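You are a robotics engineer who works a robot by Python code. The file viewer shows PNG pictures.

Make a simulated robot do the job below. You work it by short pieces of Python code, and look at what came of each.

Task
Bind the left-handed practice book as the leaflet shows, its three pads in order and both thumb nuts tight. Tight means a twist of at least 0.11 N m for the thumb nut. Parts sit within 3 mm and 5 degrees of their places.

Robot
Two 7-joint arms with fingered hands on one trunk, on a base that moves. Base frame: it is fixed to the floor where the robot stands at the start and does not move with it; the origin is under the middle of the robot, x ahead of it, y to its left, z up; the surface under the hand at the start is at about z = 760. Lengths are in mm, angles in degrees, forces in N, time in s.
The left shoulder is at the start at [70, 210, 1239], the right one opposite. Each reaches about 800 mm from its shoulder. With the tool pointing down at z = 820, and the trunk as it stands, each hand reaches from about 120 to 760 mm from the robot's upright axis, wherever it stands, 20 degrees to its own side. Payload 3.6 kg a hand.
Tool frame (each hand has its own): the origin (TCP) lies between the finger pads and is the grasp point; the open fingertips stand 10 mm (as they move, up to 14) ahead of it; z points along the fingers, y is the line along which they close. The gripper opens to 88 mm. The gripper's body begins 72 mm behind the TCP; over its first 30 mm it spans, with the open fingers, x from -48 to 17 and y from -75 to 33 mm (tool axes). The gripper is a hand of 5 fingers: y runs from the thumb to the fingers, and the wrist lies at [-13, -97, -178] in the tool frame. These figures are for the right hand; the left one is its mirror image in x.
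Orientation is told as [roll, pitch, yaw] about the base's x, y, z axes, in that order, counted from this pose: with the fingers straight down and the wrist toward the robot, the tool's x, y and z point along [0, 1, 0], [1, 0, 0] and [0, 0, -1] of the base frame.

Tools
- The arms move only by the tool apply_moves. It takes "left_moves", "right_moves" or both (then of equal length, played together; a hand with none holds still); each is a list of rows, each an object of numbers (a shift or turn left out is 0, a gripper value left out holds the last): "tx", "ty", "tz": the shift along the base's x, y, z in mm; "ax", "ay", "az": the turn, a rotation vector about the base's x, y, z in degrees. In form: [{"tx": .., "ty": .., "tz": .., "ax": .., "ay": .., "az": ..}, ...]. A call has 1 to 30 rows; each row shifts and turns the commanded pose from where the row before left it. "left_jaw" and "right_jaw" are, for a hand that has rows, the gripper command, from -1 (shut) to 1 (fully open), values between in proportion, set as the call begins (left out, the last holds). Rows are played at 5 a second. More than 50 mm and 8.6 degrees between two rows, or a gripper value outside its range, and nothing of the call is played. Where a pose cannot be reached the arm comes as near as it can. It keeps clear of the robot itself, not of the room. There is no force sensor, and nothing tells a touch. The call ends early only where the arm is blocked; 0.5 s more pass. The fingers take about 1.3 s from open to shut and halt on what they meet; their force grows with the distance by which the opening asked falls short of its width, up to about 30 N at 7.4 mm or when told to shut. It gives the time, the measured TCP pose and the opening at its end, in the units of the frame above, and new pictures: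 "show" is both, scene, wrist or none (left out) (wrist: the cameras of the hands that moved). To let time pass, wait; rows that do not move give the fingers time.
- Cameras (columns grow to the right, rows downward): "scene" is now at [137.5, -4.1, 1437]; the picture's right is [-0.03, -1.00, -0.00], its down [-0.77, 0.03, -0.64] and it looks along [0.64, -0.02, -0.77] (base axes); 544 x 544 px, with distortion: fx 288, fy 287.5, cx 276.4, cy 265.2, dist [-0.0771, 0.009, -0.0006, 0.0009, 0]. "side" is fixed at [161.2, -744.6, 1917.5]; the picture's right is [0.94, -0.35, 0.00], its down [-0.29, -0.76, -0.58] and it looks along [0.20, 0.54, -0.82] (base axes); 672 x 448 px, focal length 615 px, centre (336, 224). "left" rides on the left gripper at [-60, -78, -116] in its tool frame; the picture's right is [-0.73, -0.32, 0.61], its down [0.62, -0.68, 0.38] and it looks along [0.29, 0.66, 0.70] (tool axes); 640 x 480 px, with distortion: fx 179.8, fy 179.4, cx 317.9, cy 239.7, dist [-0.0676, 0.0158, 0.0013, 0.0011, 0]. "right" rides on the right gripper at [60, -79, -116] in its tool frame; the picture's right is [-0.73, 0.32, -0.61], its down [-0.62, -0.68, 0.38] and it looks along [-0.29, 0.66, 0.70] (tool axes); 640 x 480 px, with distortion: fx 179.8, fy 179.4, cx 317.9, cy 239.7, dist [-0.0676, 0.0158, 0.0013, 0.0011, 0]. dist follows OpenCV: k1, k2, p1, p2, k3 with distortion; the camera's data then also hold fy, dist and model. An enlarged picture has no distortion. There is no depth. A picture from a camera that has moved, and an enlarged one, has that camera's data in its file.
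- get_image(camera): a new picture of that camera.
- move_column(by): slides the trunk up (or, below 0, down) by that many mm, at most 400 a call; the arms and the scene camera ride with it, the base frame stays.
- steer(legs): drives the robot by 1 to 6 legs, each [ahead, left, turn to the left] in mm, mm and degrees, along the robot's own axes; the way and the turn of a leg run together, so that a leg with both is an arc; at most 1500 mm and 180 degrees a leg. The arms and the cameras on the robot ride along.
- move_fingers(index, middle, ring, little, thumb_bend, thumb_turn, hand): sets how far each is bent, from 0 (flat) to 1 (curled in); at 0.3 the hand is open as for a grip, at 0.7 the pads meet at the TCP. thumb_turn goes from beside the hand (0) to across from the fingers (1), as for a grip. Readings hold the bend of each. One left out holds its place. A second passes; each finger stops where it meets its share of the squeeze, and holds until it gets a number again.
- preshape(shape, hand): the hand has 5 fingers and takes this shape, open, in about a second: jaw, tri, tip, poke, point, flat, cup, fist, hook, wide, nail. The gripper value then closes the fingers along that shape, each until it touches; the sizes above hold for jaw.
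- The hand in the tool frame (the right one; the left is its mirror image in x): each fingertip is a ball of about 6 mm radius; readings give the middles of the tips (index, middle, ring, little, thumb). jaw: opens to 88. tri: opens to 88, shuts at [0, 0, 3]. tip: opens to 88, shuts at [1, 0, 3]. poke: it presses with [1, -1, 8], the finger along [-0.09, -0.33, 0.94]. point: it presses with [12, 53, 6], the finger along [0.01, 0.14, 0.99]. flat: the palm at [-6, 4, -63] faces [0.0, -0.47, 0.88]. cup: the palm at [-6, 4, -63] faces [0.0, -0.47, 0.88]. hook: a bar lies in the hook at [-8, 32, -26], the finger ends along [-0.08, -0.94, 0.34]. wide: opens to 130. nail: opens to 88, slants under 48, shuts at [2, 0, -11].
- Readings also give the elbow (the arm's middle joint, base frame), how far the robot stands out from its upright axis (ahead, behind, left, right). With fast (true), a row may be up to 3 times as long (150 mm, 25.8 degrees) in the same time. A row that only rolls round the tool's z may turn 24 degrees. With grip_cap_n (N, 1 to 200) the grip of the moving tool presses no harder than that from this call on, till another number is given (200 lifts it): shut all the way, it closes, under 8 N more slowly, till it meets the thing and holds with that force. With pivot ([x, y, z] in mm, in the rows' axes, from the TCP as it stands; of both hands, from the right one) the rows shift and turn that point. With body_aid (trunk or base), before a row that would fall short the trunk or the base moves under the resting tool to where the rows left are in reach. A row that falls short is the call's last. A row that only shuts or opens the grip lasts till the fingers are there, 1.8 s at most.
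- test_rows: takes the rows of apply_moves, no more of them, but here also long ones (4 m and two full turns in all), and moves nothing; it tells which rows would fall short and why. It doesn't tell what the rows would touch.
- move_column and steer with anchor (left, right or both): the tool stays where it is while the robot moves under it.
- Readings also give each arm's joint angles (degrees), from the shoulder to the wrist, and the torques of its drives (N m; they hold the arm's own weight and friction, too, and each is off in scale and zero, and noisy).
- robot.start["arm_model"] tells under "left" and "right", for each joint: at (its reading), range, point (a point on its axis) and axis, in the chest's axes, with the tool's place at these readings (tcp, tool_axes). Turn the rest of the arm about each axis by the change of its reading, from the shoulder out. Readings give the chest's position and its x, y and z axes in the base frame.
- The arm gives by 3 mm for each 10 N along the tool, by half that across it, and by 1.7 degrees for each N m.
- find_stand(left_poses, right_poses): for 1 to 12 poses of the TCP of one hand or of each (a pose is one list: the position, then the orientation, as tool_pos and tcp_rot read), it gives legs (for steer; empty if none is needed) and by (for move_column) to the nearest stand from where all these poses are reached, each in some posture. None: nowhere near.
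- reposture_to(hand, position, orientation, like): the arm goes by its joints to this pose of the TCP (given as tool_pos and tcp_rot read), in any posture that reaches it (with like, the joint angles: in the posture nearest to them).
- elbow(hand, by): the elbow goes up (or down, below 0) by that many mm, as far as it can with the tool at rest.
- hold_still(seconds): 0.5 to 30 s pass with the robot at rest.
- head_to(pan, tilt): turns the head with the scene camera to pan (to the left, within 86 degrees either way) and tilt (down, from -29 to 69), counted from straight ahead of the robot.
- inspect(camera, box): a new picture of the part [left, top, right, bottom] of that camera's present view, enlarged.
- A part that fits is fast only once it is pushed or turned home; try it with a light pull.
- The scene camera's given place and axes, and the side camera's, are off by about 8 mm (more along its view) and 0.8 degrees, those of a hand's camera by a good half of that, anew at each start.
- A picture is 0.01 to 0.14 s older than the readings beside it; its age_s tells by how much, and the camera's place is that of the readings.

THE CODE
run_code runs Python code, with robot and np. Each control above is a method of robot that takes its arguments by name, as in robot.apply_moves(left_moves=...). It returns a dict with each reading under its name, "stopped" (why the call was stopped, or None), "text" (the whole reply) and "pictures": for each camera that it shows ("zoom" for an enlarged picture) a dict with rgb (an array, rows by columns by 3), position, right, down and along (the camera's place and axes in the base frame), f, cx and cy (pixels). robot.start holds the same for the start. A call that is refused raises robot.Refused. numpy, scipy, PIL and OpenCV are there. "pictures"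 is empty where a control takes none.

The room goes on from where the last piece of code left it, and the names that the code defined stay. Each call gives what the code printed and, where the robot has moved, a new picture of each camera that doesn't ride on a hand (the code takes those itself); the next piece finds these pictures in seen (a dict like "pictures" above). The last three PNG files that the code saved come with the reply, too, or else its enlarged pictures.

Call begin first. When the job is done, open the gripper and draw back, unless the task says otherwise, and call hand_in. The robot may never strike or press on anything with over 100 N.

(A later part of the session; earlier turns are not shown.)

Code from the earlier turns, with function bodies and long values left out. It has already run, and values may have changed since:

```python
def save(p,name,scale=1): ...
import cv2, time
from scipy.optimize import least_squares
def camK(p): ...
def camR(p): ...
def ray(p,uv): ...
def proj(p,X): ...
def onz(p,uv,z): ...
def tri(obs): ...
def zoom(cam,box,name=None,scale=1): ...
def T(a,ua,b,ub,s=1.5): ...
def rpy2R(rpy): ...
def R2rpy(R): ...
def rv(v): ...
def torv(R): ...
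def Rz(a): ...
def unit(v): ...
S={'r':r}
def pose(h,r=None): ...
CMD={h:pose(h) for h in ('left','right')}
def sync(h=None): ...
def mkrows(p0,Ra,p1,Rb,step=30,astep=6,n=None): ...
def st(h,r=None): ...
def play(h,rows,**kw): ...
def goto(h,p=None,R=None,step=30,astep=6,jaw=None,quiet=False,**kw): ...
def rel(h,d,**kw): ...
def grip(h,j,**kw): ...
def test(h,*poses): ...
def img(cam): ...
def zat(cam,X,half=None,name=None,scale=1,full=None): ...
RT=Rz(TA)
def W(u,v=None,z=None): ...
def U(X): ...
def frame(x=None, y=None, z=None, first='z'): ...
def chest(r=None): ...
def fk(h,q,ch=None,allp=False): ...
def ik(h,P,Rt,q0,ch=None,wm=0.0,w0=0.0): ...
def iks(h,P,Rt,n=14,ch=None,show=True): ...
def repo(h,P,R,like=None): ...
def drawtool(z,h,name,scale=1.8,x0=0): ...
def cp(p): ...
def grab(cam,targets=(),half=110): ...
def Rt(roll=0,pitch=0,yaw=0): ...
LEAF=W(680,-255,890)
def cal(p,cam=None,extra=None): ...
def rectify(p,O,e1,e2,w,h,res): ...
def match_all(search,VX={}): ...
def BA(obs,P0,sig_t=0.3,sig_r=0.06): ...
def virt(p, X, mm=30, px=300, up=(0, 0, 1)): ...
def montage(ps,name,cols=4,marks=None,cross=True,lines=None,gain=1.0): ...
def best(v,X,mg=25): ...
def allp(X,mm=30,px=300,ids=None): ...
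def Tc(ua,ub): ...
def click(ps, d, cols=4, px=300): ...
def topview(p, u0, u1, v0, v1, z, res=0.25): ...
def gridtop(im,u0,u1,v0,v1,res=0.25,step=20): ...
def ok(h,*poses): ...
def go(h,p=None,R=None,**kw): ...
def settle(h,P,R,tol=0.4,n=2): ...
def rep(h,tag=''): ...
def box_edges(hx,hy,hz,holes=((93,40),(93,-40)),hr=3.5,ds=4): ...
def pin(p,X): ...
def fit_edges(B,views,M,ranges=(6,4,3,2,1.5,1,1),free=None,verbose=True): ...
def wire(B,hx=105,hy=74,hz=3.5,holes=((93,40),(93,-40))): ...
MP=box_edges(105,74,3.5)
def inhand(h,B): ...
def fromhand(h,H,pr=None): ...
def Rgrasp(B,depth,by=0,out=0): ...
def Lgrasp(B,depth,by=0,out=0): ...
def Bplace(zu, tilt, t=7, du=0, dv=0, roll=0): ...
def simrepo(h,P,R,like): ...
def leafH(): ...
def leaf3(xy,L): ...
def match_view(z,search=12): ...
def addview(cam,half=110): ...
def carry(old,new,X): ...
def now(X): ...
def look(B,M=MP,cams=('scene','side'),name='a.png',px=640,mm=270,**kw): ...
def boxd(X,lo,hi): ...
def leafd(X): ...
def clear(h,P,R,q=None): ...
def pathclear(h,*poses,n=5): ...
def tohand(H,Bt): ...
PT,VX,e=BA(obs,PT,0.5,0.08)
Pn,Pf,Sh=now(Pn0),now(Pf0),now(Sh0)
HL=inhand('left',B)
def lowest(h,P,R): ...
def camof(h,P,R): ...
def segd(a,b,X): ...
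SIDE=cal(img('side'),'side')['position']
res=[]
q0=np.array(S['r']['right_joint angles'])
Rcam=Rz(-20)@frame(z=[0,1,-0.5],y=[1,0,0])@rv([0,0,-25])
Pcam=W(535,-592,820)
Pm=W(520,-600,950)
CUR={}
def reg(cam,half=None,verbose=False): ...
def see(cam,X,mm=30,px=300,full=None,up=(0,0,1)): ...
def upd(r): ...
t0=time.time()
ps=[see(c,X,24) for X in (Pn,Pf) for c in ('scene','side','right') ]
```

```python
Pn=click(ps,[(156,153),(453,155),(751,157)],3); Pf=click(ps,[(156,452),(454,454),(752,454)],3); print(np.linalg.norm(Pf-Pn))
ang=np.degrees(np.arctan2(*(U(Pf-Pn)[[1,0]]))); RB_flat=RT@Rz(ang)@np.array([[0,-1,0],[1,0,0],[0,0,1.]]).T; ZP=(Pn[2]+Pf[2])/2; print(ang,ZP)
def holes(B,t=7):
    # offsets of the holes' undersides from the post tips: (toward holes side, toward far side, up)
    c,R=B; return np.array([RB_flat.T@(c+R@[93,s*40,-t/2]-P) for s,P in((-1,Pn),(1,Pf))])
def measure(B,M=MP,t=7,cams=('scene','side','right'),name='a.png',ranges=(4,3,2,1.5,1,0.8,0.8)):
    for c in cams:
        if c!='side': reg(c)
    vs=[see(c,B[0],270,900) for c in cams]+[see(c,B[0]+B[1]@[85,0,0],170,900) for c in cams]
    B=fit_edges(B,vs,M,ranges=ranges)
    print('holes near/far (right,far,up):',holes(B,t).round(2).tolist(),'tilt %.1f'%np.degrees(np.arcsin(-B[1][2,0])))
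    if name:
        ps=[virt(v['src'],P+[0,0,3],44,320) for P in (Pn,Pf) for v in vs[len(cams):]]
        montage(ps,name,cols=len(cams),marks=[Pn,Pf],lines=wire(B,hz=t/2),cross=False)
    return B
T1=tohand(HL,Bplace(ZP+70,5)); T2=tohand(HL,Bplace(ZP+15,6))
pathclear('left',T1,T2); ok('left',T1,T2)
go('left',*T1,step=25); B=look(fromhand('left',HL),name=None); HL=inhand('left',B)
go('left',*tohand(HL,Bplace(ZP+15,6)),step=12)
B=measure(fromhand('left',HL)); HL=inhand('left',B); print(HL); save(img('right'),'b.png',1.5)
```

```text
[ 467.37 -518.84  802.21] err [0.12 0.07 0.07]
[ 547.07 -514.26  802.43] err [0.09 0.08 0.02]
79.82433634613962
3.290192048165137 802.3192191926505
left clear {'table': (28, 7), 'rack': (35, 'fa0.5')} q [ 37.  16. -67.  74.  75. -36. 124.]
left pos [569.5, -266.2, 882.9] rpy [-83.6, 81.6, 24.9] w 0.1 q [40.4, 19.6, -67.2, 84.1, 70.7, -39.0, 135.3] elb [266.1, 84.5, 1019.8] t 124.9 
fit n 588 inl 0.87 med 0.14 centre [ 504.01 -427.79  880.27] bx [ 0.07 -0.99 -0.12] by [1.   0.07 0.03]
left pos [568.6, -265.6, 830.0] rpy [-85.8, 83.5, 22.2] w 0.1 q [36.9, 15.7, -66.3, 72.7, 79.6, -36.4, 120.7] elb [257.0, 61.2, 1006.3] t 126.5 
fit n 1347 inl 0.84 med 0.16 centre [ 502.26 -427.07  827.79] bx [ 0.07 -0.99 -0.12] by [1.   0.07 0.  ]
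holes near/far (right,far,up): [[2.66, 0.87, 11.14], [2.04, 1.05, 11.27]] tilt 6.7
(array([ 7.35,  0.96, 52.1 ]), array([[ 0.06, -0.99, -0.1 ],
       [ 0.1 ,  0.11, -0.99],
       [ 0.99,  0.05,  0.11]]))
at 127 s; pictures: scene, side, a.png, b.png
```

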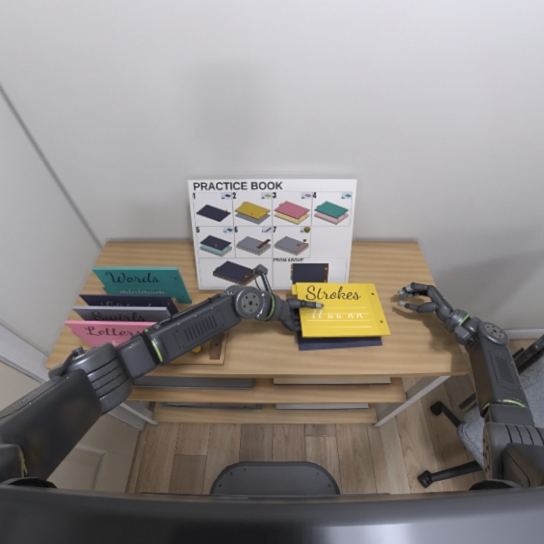

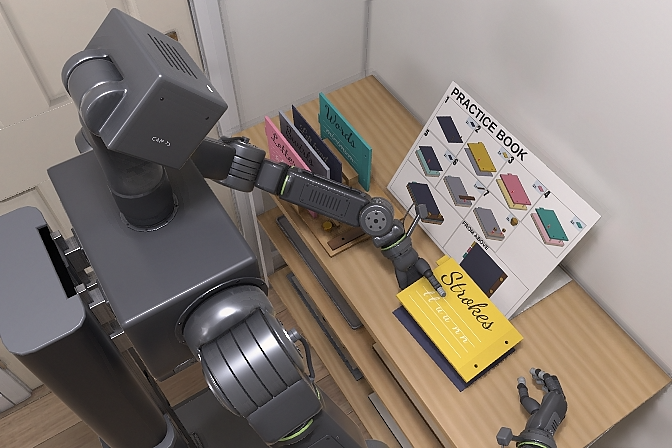

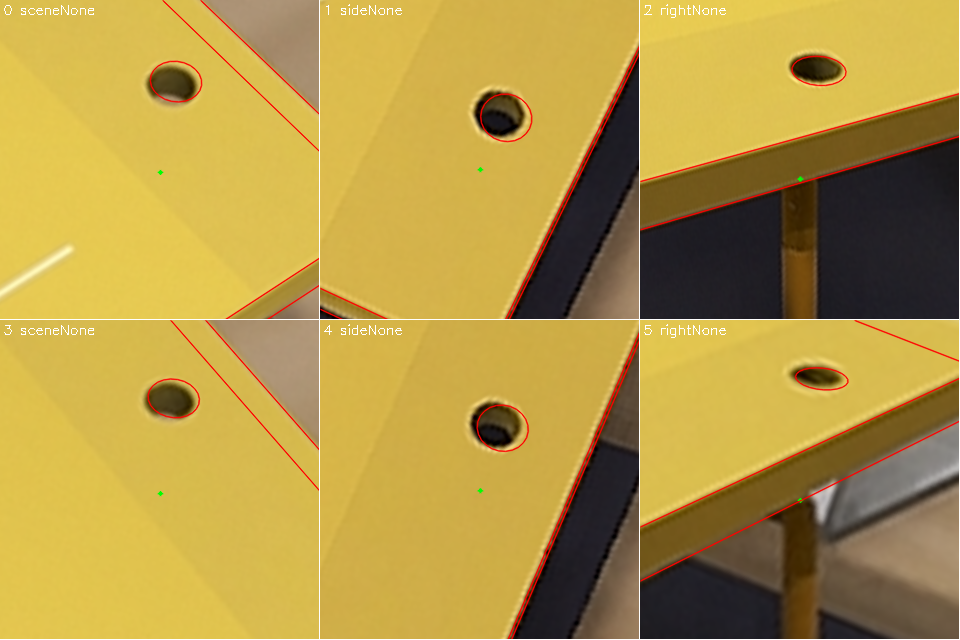

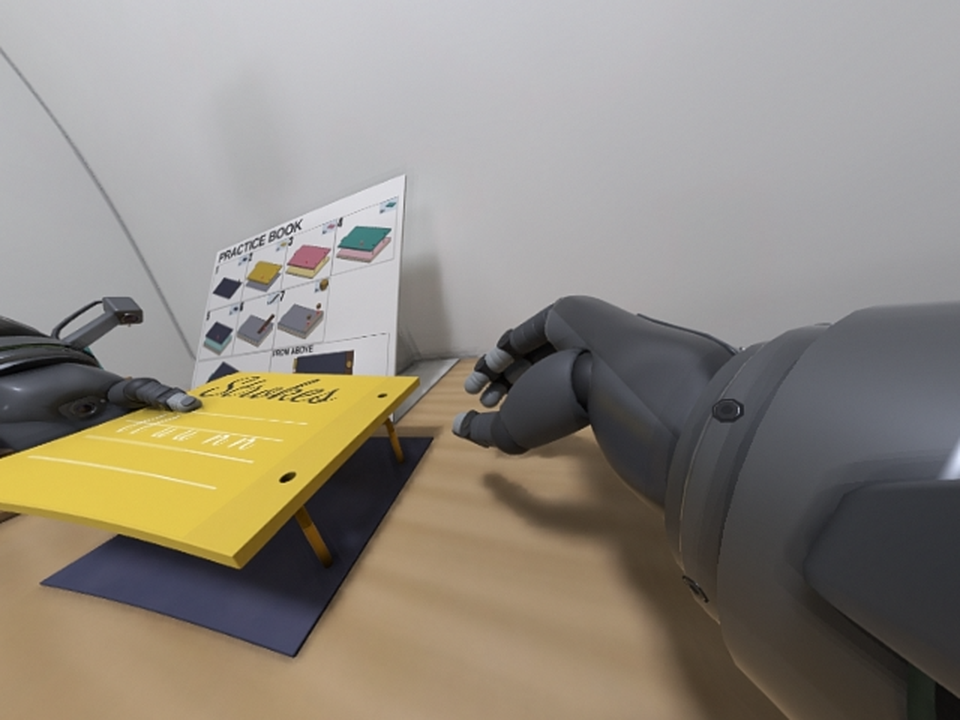

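```python
HX=92.4; HO=((HX,40),(HX,-40))
MP=box_edges(105,74,3.5,HO); MC=box_edges(105,74,1.5,HO)
_wire=wire
def wire(B,hx=105,hy=74,hz=3.5,holes=HO): return _wire(B,hx,hy,hz,holes)
def holes(B,t=7):
    c,R=B; return np.array([RB_flat.T@(c+R@[HX,s*40,-t/2]-P) for s,P in((-1,Pn),(1,Pf))])
def Bplace(zu,tilt,t=7,du=0,dv=0,roll=0):
    R=RB_flat@rv([0,tilt,0])@rv([roll,0,0]); m=(Pn+Pf)/2; m=np.array([m[0],m[1],zu])+RB_flat@[dv,du,0]
    return m-R@[HX,0,-t/2],R
def shift(h,B,Bt,**kw):
    # move the commanded tool by the transform that takes the measured part pose to its target
    dR=Bt[1]@B[1].T; p,R=CMD[h]; pm=pose(h)[0]
    goto(h,p+(Bt[0]+dR@(pm-B[0])-pm),dR@R,quiet=True,**kw); return Bt
B=shift('left',B,Bplace(ZP+4,6.5),step=3); upd(robot.hold_still(seconds=0.5))
B=measure(B); HL=inhand('left',B)
```

```text
fit n 1354 inl 0.85 med 0.16 centre [ 501.32 -424.83  819.28] bx [ 0.04 -0.99 -0.12] by [1.   0.04 0.01]
holes near/far (right,far,up): [[-1.19, -1.86, 1.99], [-0.09, -1.69, 2.33]] tilt 7.0
at 128 s; pictures: scene, side, a.png
```

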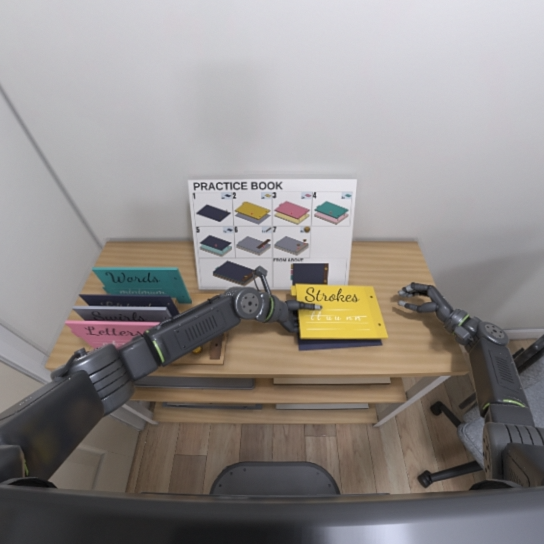

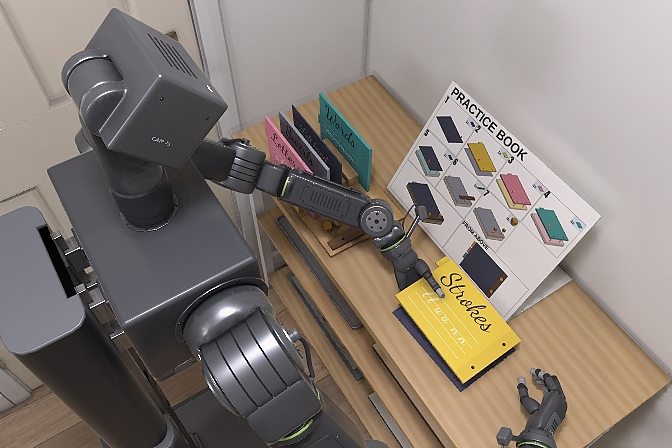

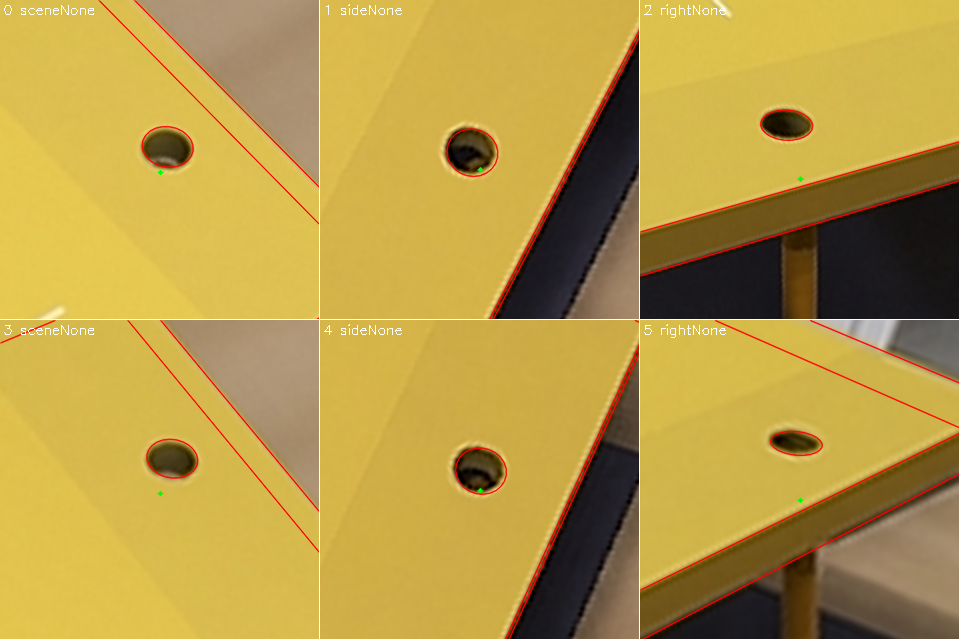

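```python
def blend(B,Bt,g,gr=None):
    gr=g if gr is None else gr
    m=B[0]+B[1]@[HX,0,0]; mt=Bt[0]+Bt[1]@[HX,0,0]; R=rv(torv(Bt[1]@B[1].T)*gr)@B[1]
    return m+(mt-m)*g-R@[HX,0,0],R
B=shift('left',B,blend(B,Bplace(ZP+3,7,dv=-0.3),0.8,0.5),step=1); upd(robot.hold_still(seconds=0.5))
B=measure(B); HL=inhand('left',B); rep('left')
```

```text
fit n 1358 inl 0.85 med 0.16 centre [ 501.58 -425.41  819.72] bx [ 0.04 -0.99 -0.12] by [1.   0.04 0.01]
holes near/far (right,far,up): [[-0.6, -1.66, 2.48], [0.52, -1.5, 2.8]] tilt 7.0
 meas [ 503.3 -371.9  823.4] cmd [ 503.54 -370.45  825.31] d [-0.24 -1.44 -1.91] rot [ 0.28 -0.26 -0.46] q [36.5, 15.0, -65.8, 70.5, 81.7, -36.7, 117.2] 129.3
at 129 s; pictures: scene, side, a.png
```

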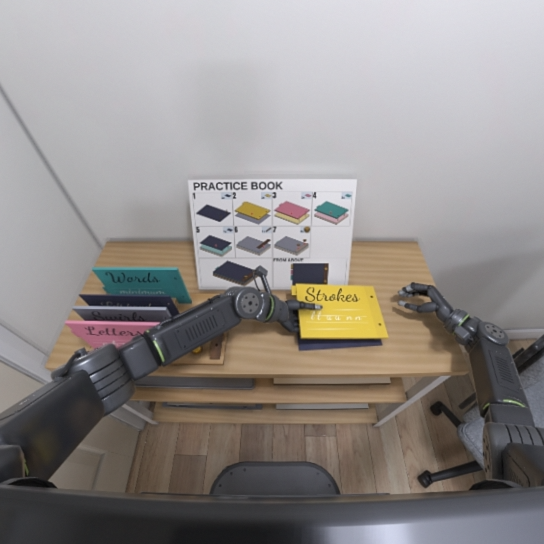

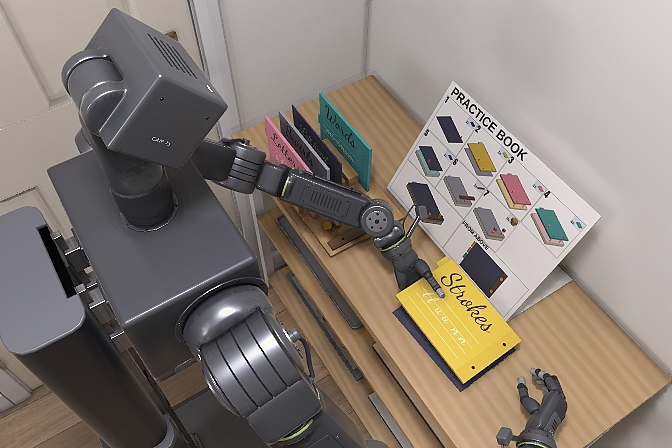

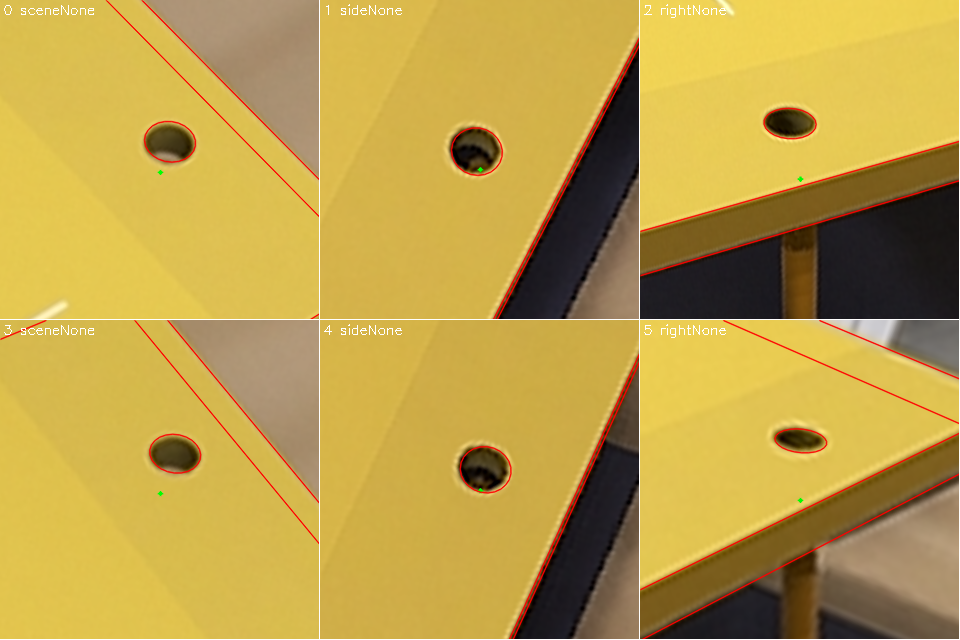

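```python
for k in range(4):
    B=shift('left',B,blend(B,Bplace(ZP+3,7,dv=-0.3),0.6,0.4),step=1); upd(robot.hold_still(seconds=0.5))
    B=measure(B,ranges=(3,2,1.5,1,0.8,0.8)); HL=inhand('left',B); rep('left')
    hh=holes(B)
    if np.abs(hh[:,0]+0.3).max()<0.7 and np.abs(hh[:,1]).max()<0.6: break
```

```text
fit n 1364 inl 0.85 med 0.18 centre [ 502.51 -425.2   820.27] bx [ 0.05 -0.99 -0.12] by [ 1.    0.05 -0.01]
holes near/far (right,far,up): [[-0.26, 0.01, 4.06], [0.03, 0.18, 3.24]] tilt 6.7
 meas [ 504.44 -371.32  823.  ] cmd [ 503.72 -370.25  825.5 ] d [ 0.72 -1.06 -2.5 ] rot [ 0.    0.15 -0.29] q [36.4, 15.0, -65.6, 70.6, 81.8, -36.7, 117.8] 130.3
at 130 s; pictures: scene, side, a.png
```

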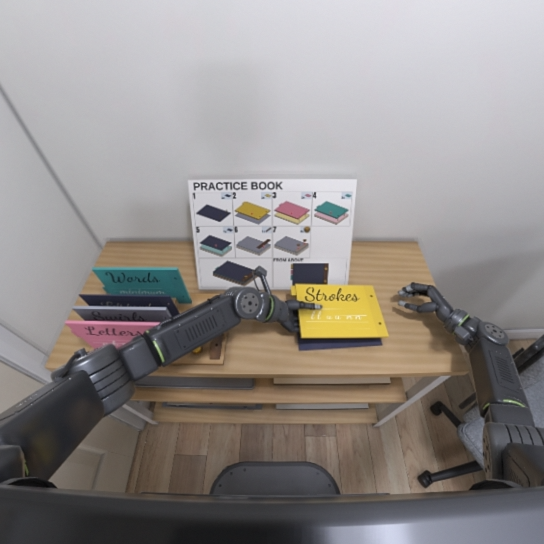

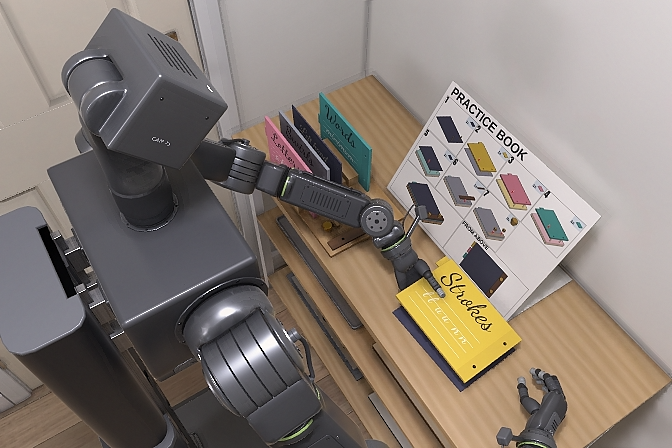

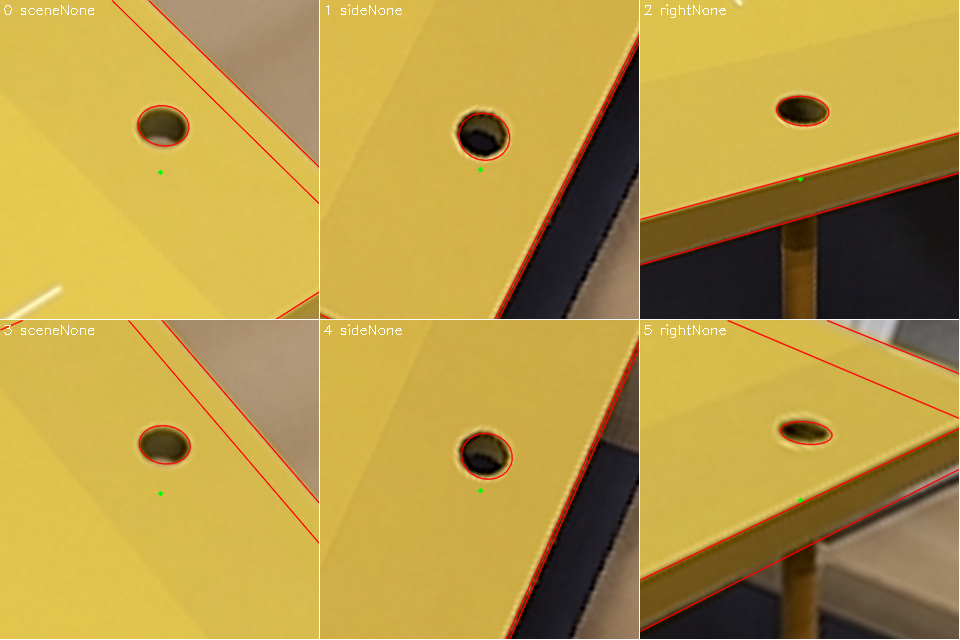

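```python
rel('left',[0,0,-8],step=2,quiet=True); upd(robot.hold_still(seconds=0.5))
B=measure(fromhand('left',HL)); HL=inhand('left',B); rep('left'); print(HL)
```

```text
fit n 1366 inl 0.85 med 0.16 centre [ 503.03 -425.33  812.71] bx [ 0.05 -0.99 -0.11] by [ 1.    0.06 -0.03]
holes near/far (right,far,up): [[0.14, 0.56, -1.97], [0.11, 0.7, -4.76]] tilt 6.4
 meas [ 504.91 -371.    814.1 ] cmd [ 503.72 -370.25  817.5 ] d [ 1.19 -0.75 -3.4 ] rot [ 0.    0.15 -0.39] q [35.9, 14.2, -65.2, 68.5, 83.0, -36.5, 115.3] 132.1
(array([ 7.83,  0.41, 53.81]), array([[ 0.06, -0.99, -0.12],
       [ 0.1 ,  0.13, -0.99],
       [ 0.99,  0.05,  0.11]]))
at 132 s; pictures: scene, side, a.png
```

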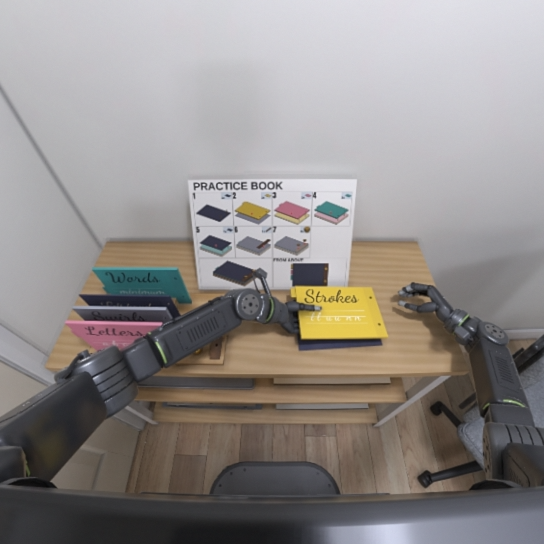

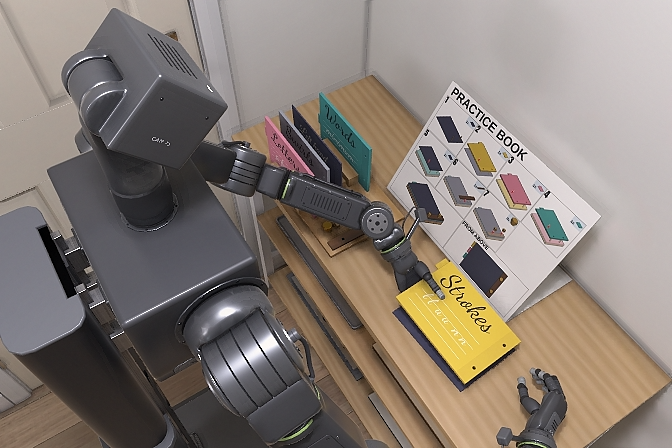

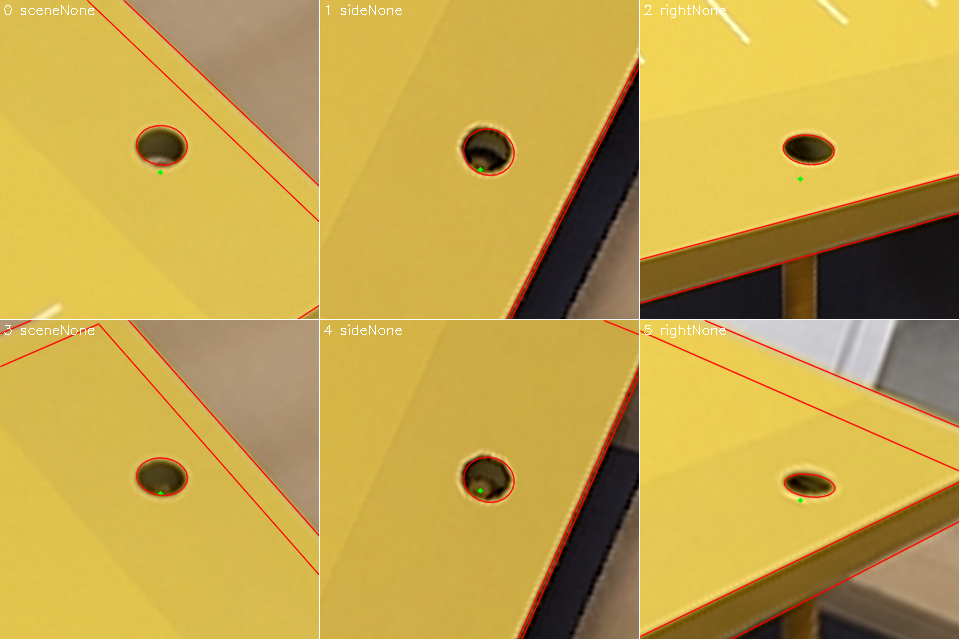

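```python
print(lowest('left',*pose('left')))
B=shift('left',B,Bplace(ZP-13,8,dv=-0.6),step=1.5,astep=0.5); upd(robot.hold_still(seconds=0.5))
B=measure(B); HL=inhand('left',B); rep('left'); print(HL); print(lowest('left',*pose('left')))
save(see('right',W(500,-430,785),200,900),'b.png')
```

```text
[(3, array([ 502., -296.,  775.])), (4, array([ 464., -303.,  777.])), (7, array([ 497., -345.,  767.])), (8, array([ 510., -340.,  777.])), (9, array([ 482., -343.,  770.])), (10, array([ 468., -337.,  775.]))]
fit n 1360 inl 0.88 med 0.13 centre [ 502.51 -424.7   806.88] bx [ 0.06 -0.99 -0.12] by [ 1.    0.06 -0.01]
holes near/far (right,far,up): [[-0.53, 0.74, -9.78], [-0.84, 0.91, -10.59]] tilt 7.0
 meas [ 504.2  -371.47  809.4 ] cmd [ 502.63 -370.08  812.11] d [ 1.57 -1.39 -2.71] rot [ 0.08  0.19 -0.27] q [36.1, 14.3, -66.3, 68.9, 79.8, -35.5, 116.9] 133.9
(array([ 7.59, -0.14, 52.77]), array([[ 0.06, -0.99, -0.13],
       [ 0.08,  0.14, -0.99],
       [ 0.99,  0.05,  0.09]]))
[(3, array([ 502., -295.,  772.])), (4, array([ 464., -303.,  773.])), (7, array([ 497., -344.,  763.])), (8, array([ 510., -340.,  773.])), (9, array([ 483., -343.,  766.])), (10, array([ 468., -336.,  770.]))]
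at 134 s; pictures: scene, side, a.png, b.png
```

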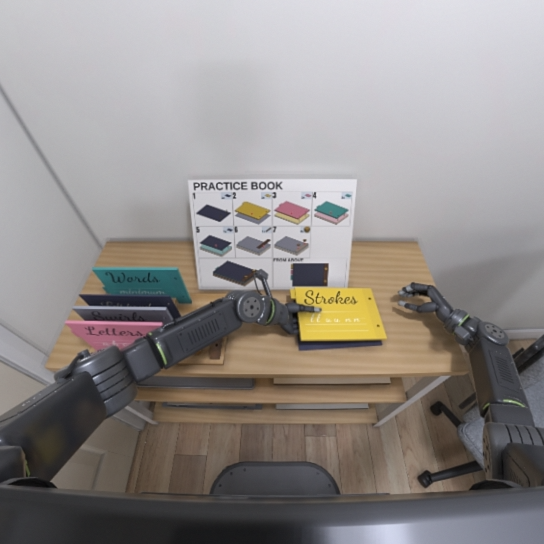

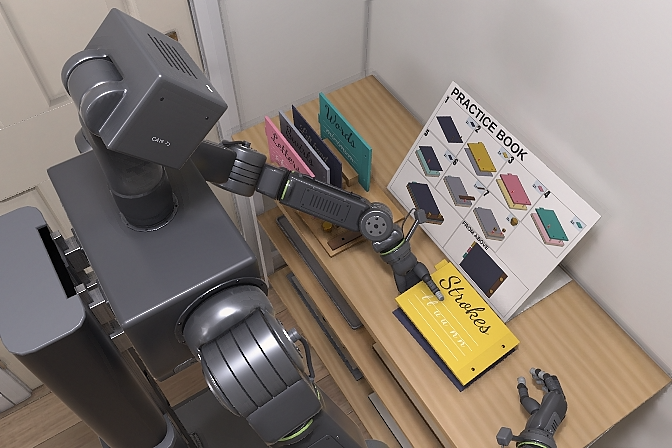

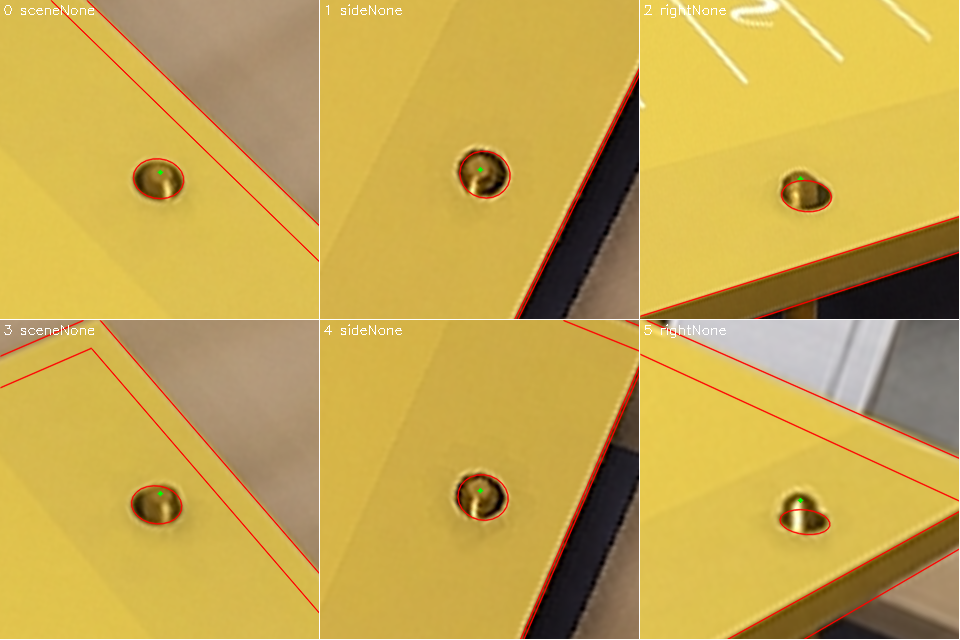

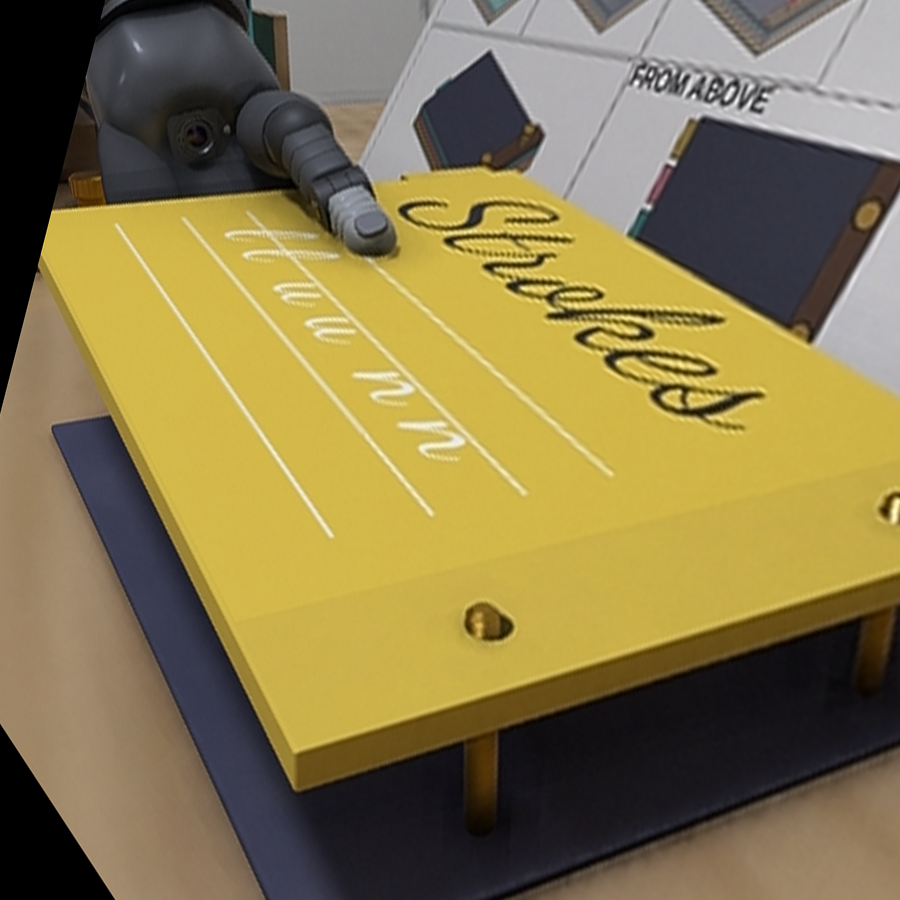

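```python
B=shift('left',B,Bplace(ZP-13,9.5,dv=-0.6,du=0.3),step=1.5,astep=0.7)
p,R=CMD['left']; print(lowest('left',*pose('left')))
goto('left',p+[0,0,5],R,step=2.5,jaw=-0.4); upd(robot.hold_still(seconds=0.5)); print(S['r']['left_fingertips'])
vs=[see(c,W(503,-420,790),270,640) for c in ('scene','side','right')]; montage(vs,'a.png')
B=fit_edges(Bplace(ZP-30,12),vs,MP,ranges=(14,10,8,6,4,3,2,1.5,1,1)); print(holes(B),np.degrees(np.arcsin(-B[1][2,0]))); montage(vs,'a.png',lines=wire(B),marks=[Pn,Pf])
```

```text
[(3, array([ 500., -295.,  779.])), (4, array([ 462., -302.,  780.])), (7, array([ 496., -343.,  768.])), (8, array([ 508., -339.,  779.])), (9, array([ 481., -341.,  771.])), (10, array([ 466., -335.,  775.]))]
left pos [567.0, -262.1, 817.4] rpy [-63.0, 80.8, 44.5] w 23.4 q [38.6, 15.8, -69.6, 72.5, 74.9, -35.8, 125.0] elb [263.2, 61.4, 1007.5] t 136.4 
[[-4.3, 21.9, 3.9], [9.2, 19.0, 3.9], [23.8, 19.3, -0.2], [36.0, 20.1, -9.9], [0.3, -19.5, 1.8]]
fit n 824 inl 0.79 med 0.19 centre [ 503.   -426.42  794.15] bx [ 0.04 -0.97 -0.23] by [ 1.    0.05 -0.04]
[[ -1.3   -0.55 -31.01]
 [ -0.99  -0.46 -34.86]] 13.365868479088281
at 137 s; pictures: scene, side, a.png
```

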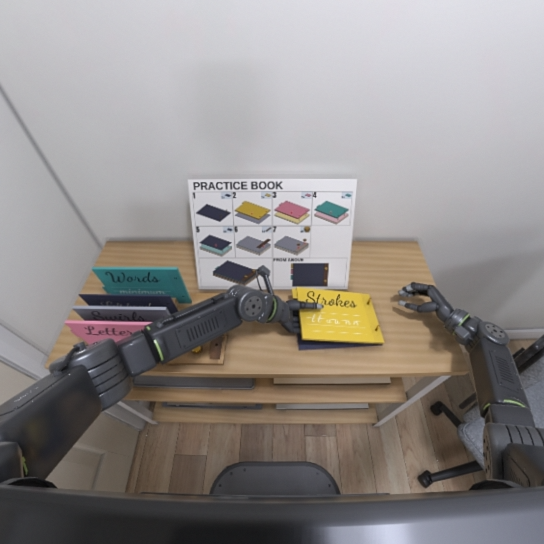

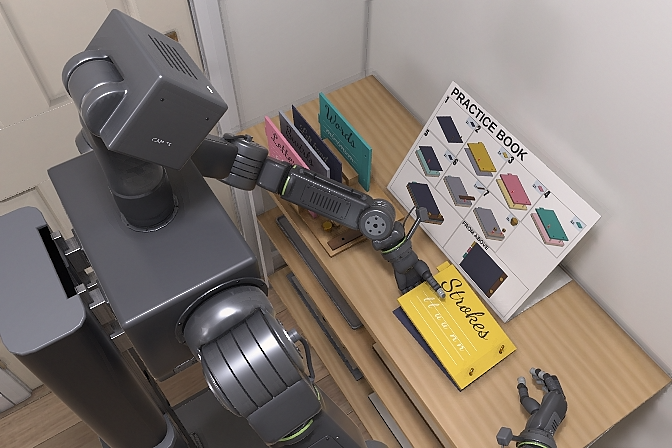

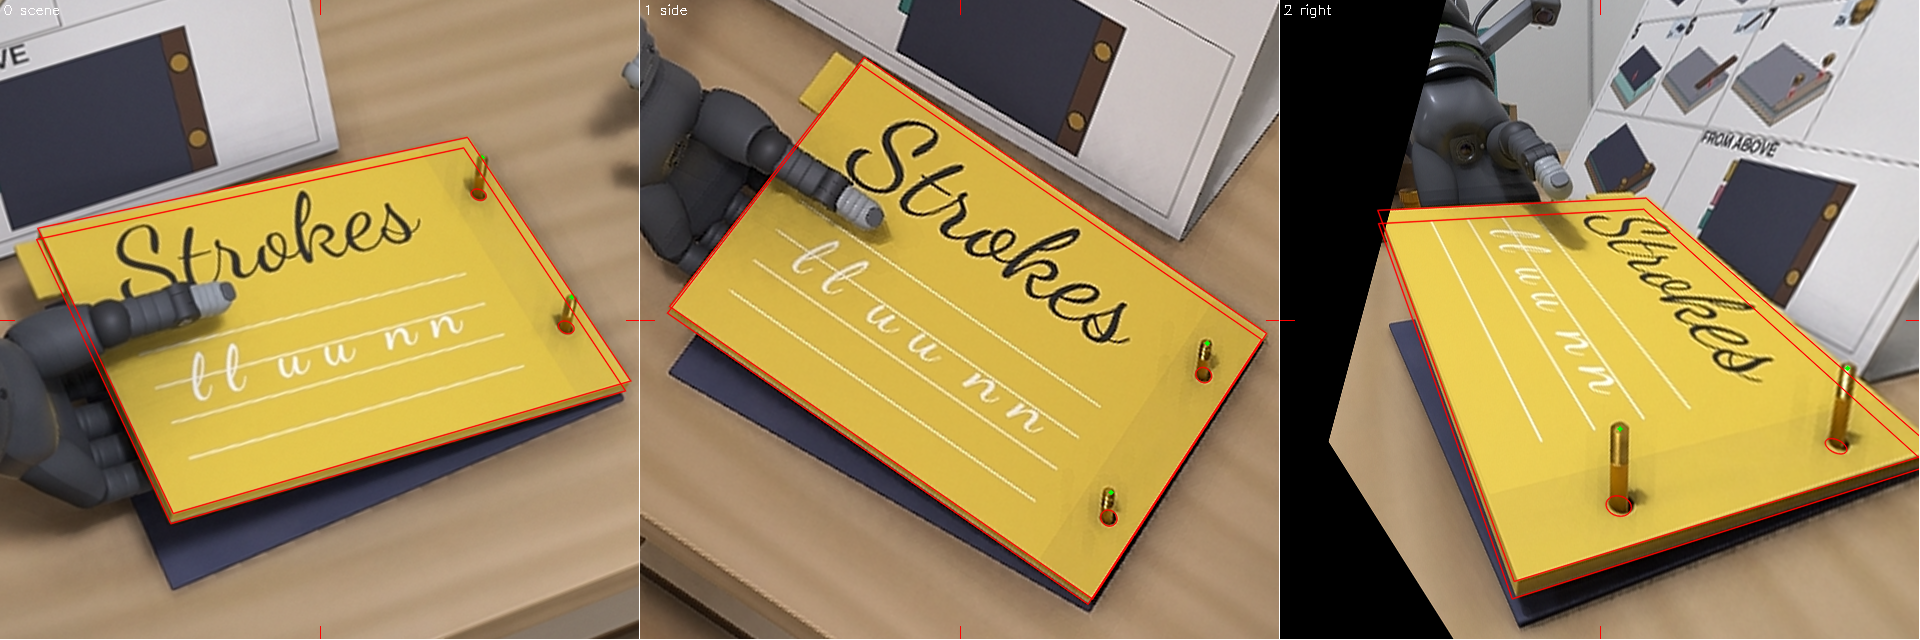

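```python
def Rrel(tilt): return Lgrasp((np.zeros(3),RB_flat@rv([0,tilt,0])),0)[1]
ZS=762.3
p,R=CMD['left']; dz=p[2]-pose('left')[0][2]; print(dz)
go('left',np.r_[p[:2],ZS+55+dz],Rrel(13),step=3,astep=3)
go('left',np.r_[p[:2],ZS+59+dz],Rrel(22),step=3,astep=2,jaw=1); upd(robot.hold_still(seconds=0.5))
p,R=pose('left'); print([U(p+R@t).round(0) for t in S['r']['left_fingertips']])
vs=[see(c,W(503,-380,790),270,640) for c in ('scene','side','right')]; montage(vs,'a.png')
```

```text
3.6024410905982904
left pos [568.0, -264.0, 819.9] rpy [0.5, 77.1, 105.5] w 26.6 q [44.1, 13.4, -71.4, 70.2, 74.7, -48.4, 133.5] elb [288.2, 52.7, 1023.7] t 138.7 
left pos [567.2, -263.4, 822.3] rpy [0.4, 68.1, 105.4] w 79.7 q [48.4, 11.8, -74.8, 71.8, 67.9, -55.6, 143.8] elb [303.6, 45.3, 1040.5] t 140.3 
[array([ 507., -355.,  775.]), array([ 492., -356.,  774.]), array([ 478., -355.,  775.]), array([ 465., -341.,  784.]), array([ 505., -392.,  868.])]
at 144 s; pictures: scene, side, a.png
```

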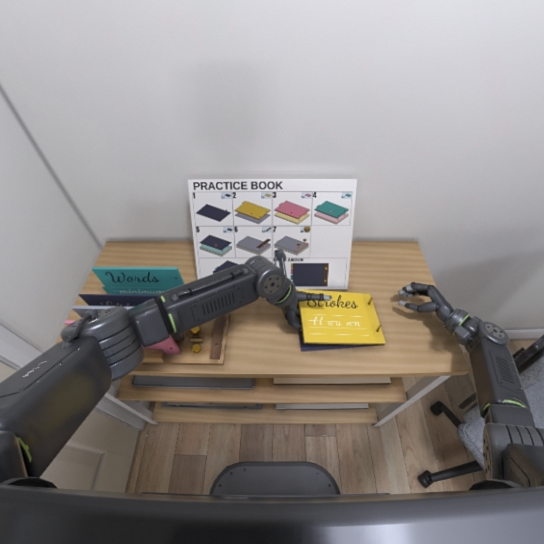

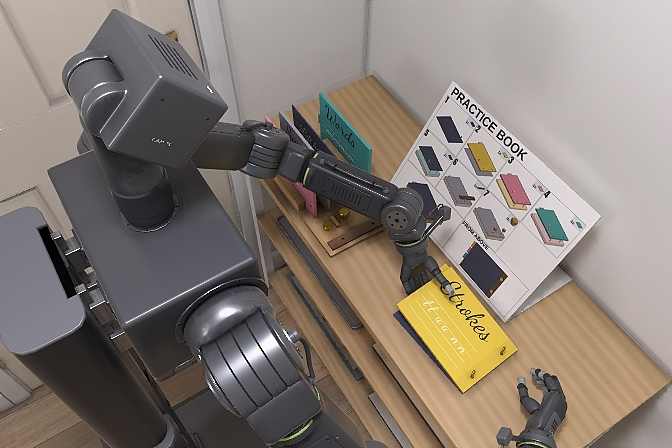

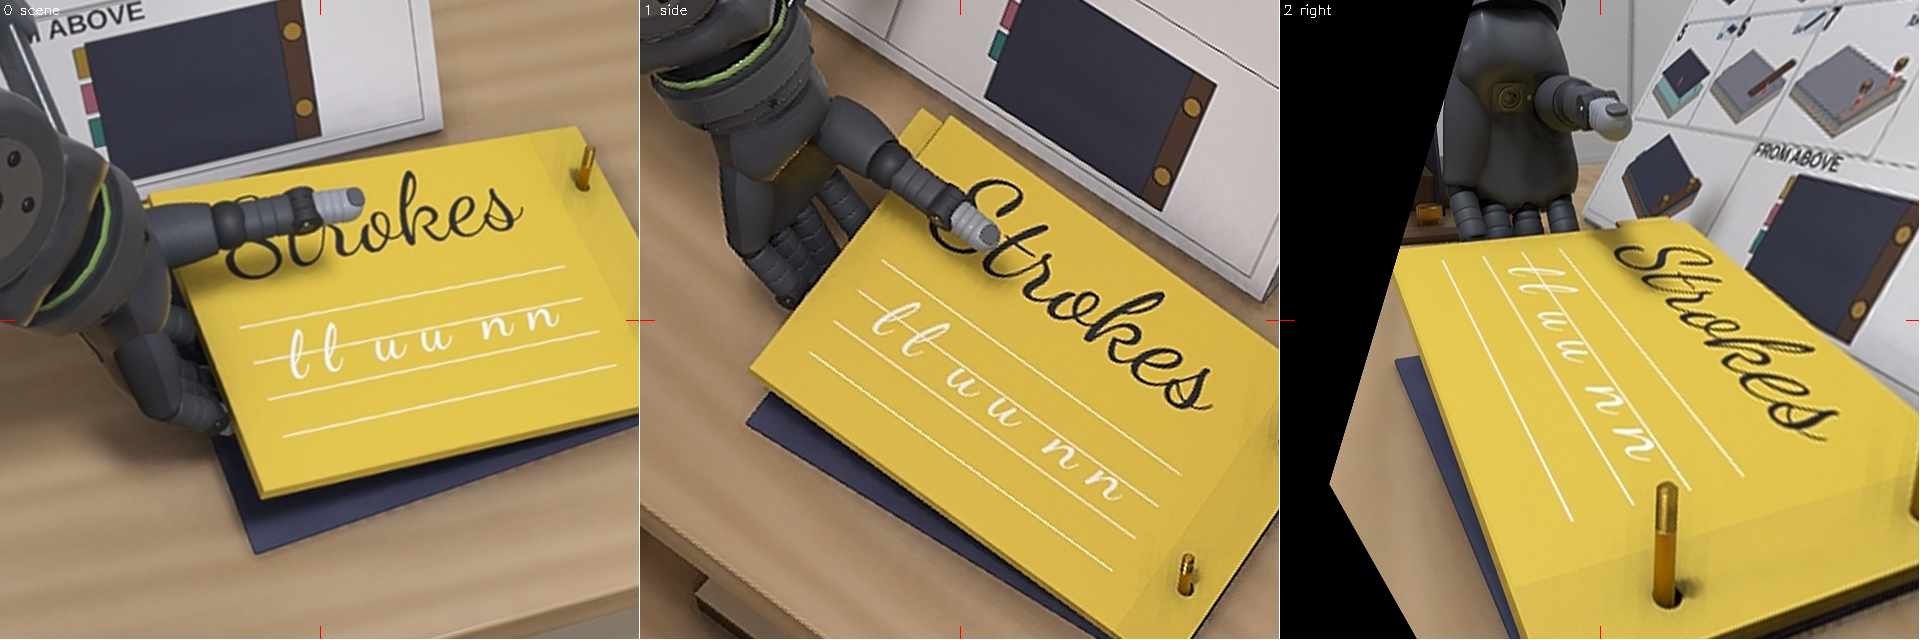

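```python
bx=RB_flat[:,0]
go('left',CMD['left'][0]-bx*55+[0,0,-3],step=4); upd(robot.hold_still(seconds=0.5))
go('left',CMD['left'][0]-bx*10+[0,0,90],step=20)
for c in ('scene','right'): reg(c)
vs=[see(c,W(503,-430,770),270,640) for c in ('scene','side','right')]
B=fit_edges(Bplace(762.3,0,dv=3),vs,MP,ranges=(8,6,4,3,2,1.5,1,1)); print(holes(B),np.degrees(np.arcsin(-B[1][2,0]))); montage(vs,'a.png',lines=wire(B),marks=[Pn,Pf])
ps=[see(c,X,30) for X in (Pn,Pf) for c in ('scene','side','right') ]; montage(ps,'b.png',marks=[Pn,Pf],cols=3)
```

```text
left pos [553.0, -210.1, 821.1] rpy [0.3, 67.8, 105.2] w 81.5 q [47.0, 20.6, -74.0, 78.6, 70.2, -55.5, 141.2] elb [283.2, 91.1, 1040.7] t 149.4 
left pos [550.5, -200.8, 910.9] rpy [0.4, 68.0, 105.4] w 81.5 q [53.4, 26.3, -71.1, 92.5, 72.6, -64.5, 150.1] elb [291.3, 123.4, 1076.1] t 152.3 
fit n 894 inl 0.91 med 0.16 centre [ 501.49 -429.16  766.45] bx [ 0.07 -1.   -0.  ] by [1.   0.07 0.  ]
[[  5.29   0.31 -39.42]
 [  4.34   0.48 -39.6 ]] 0.08519278764564989
at 165 s; pictures: scene, side, a.png, b.png
```

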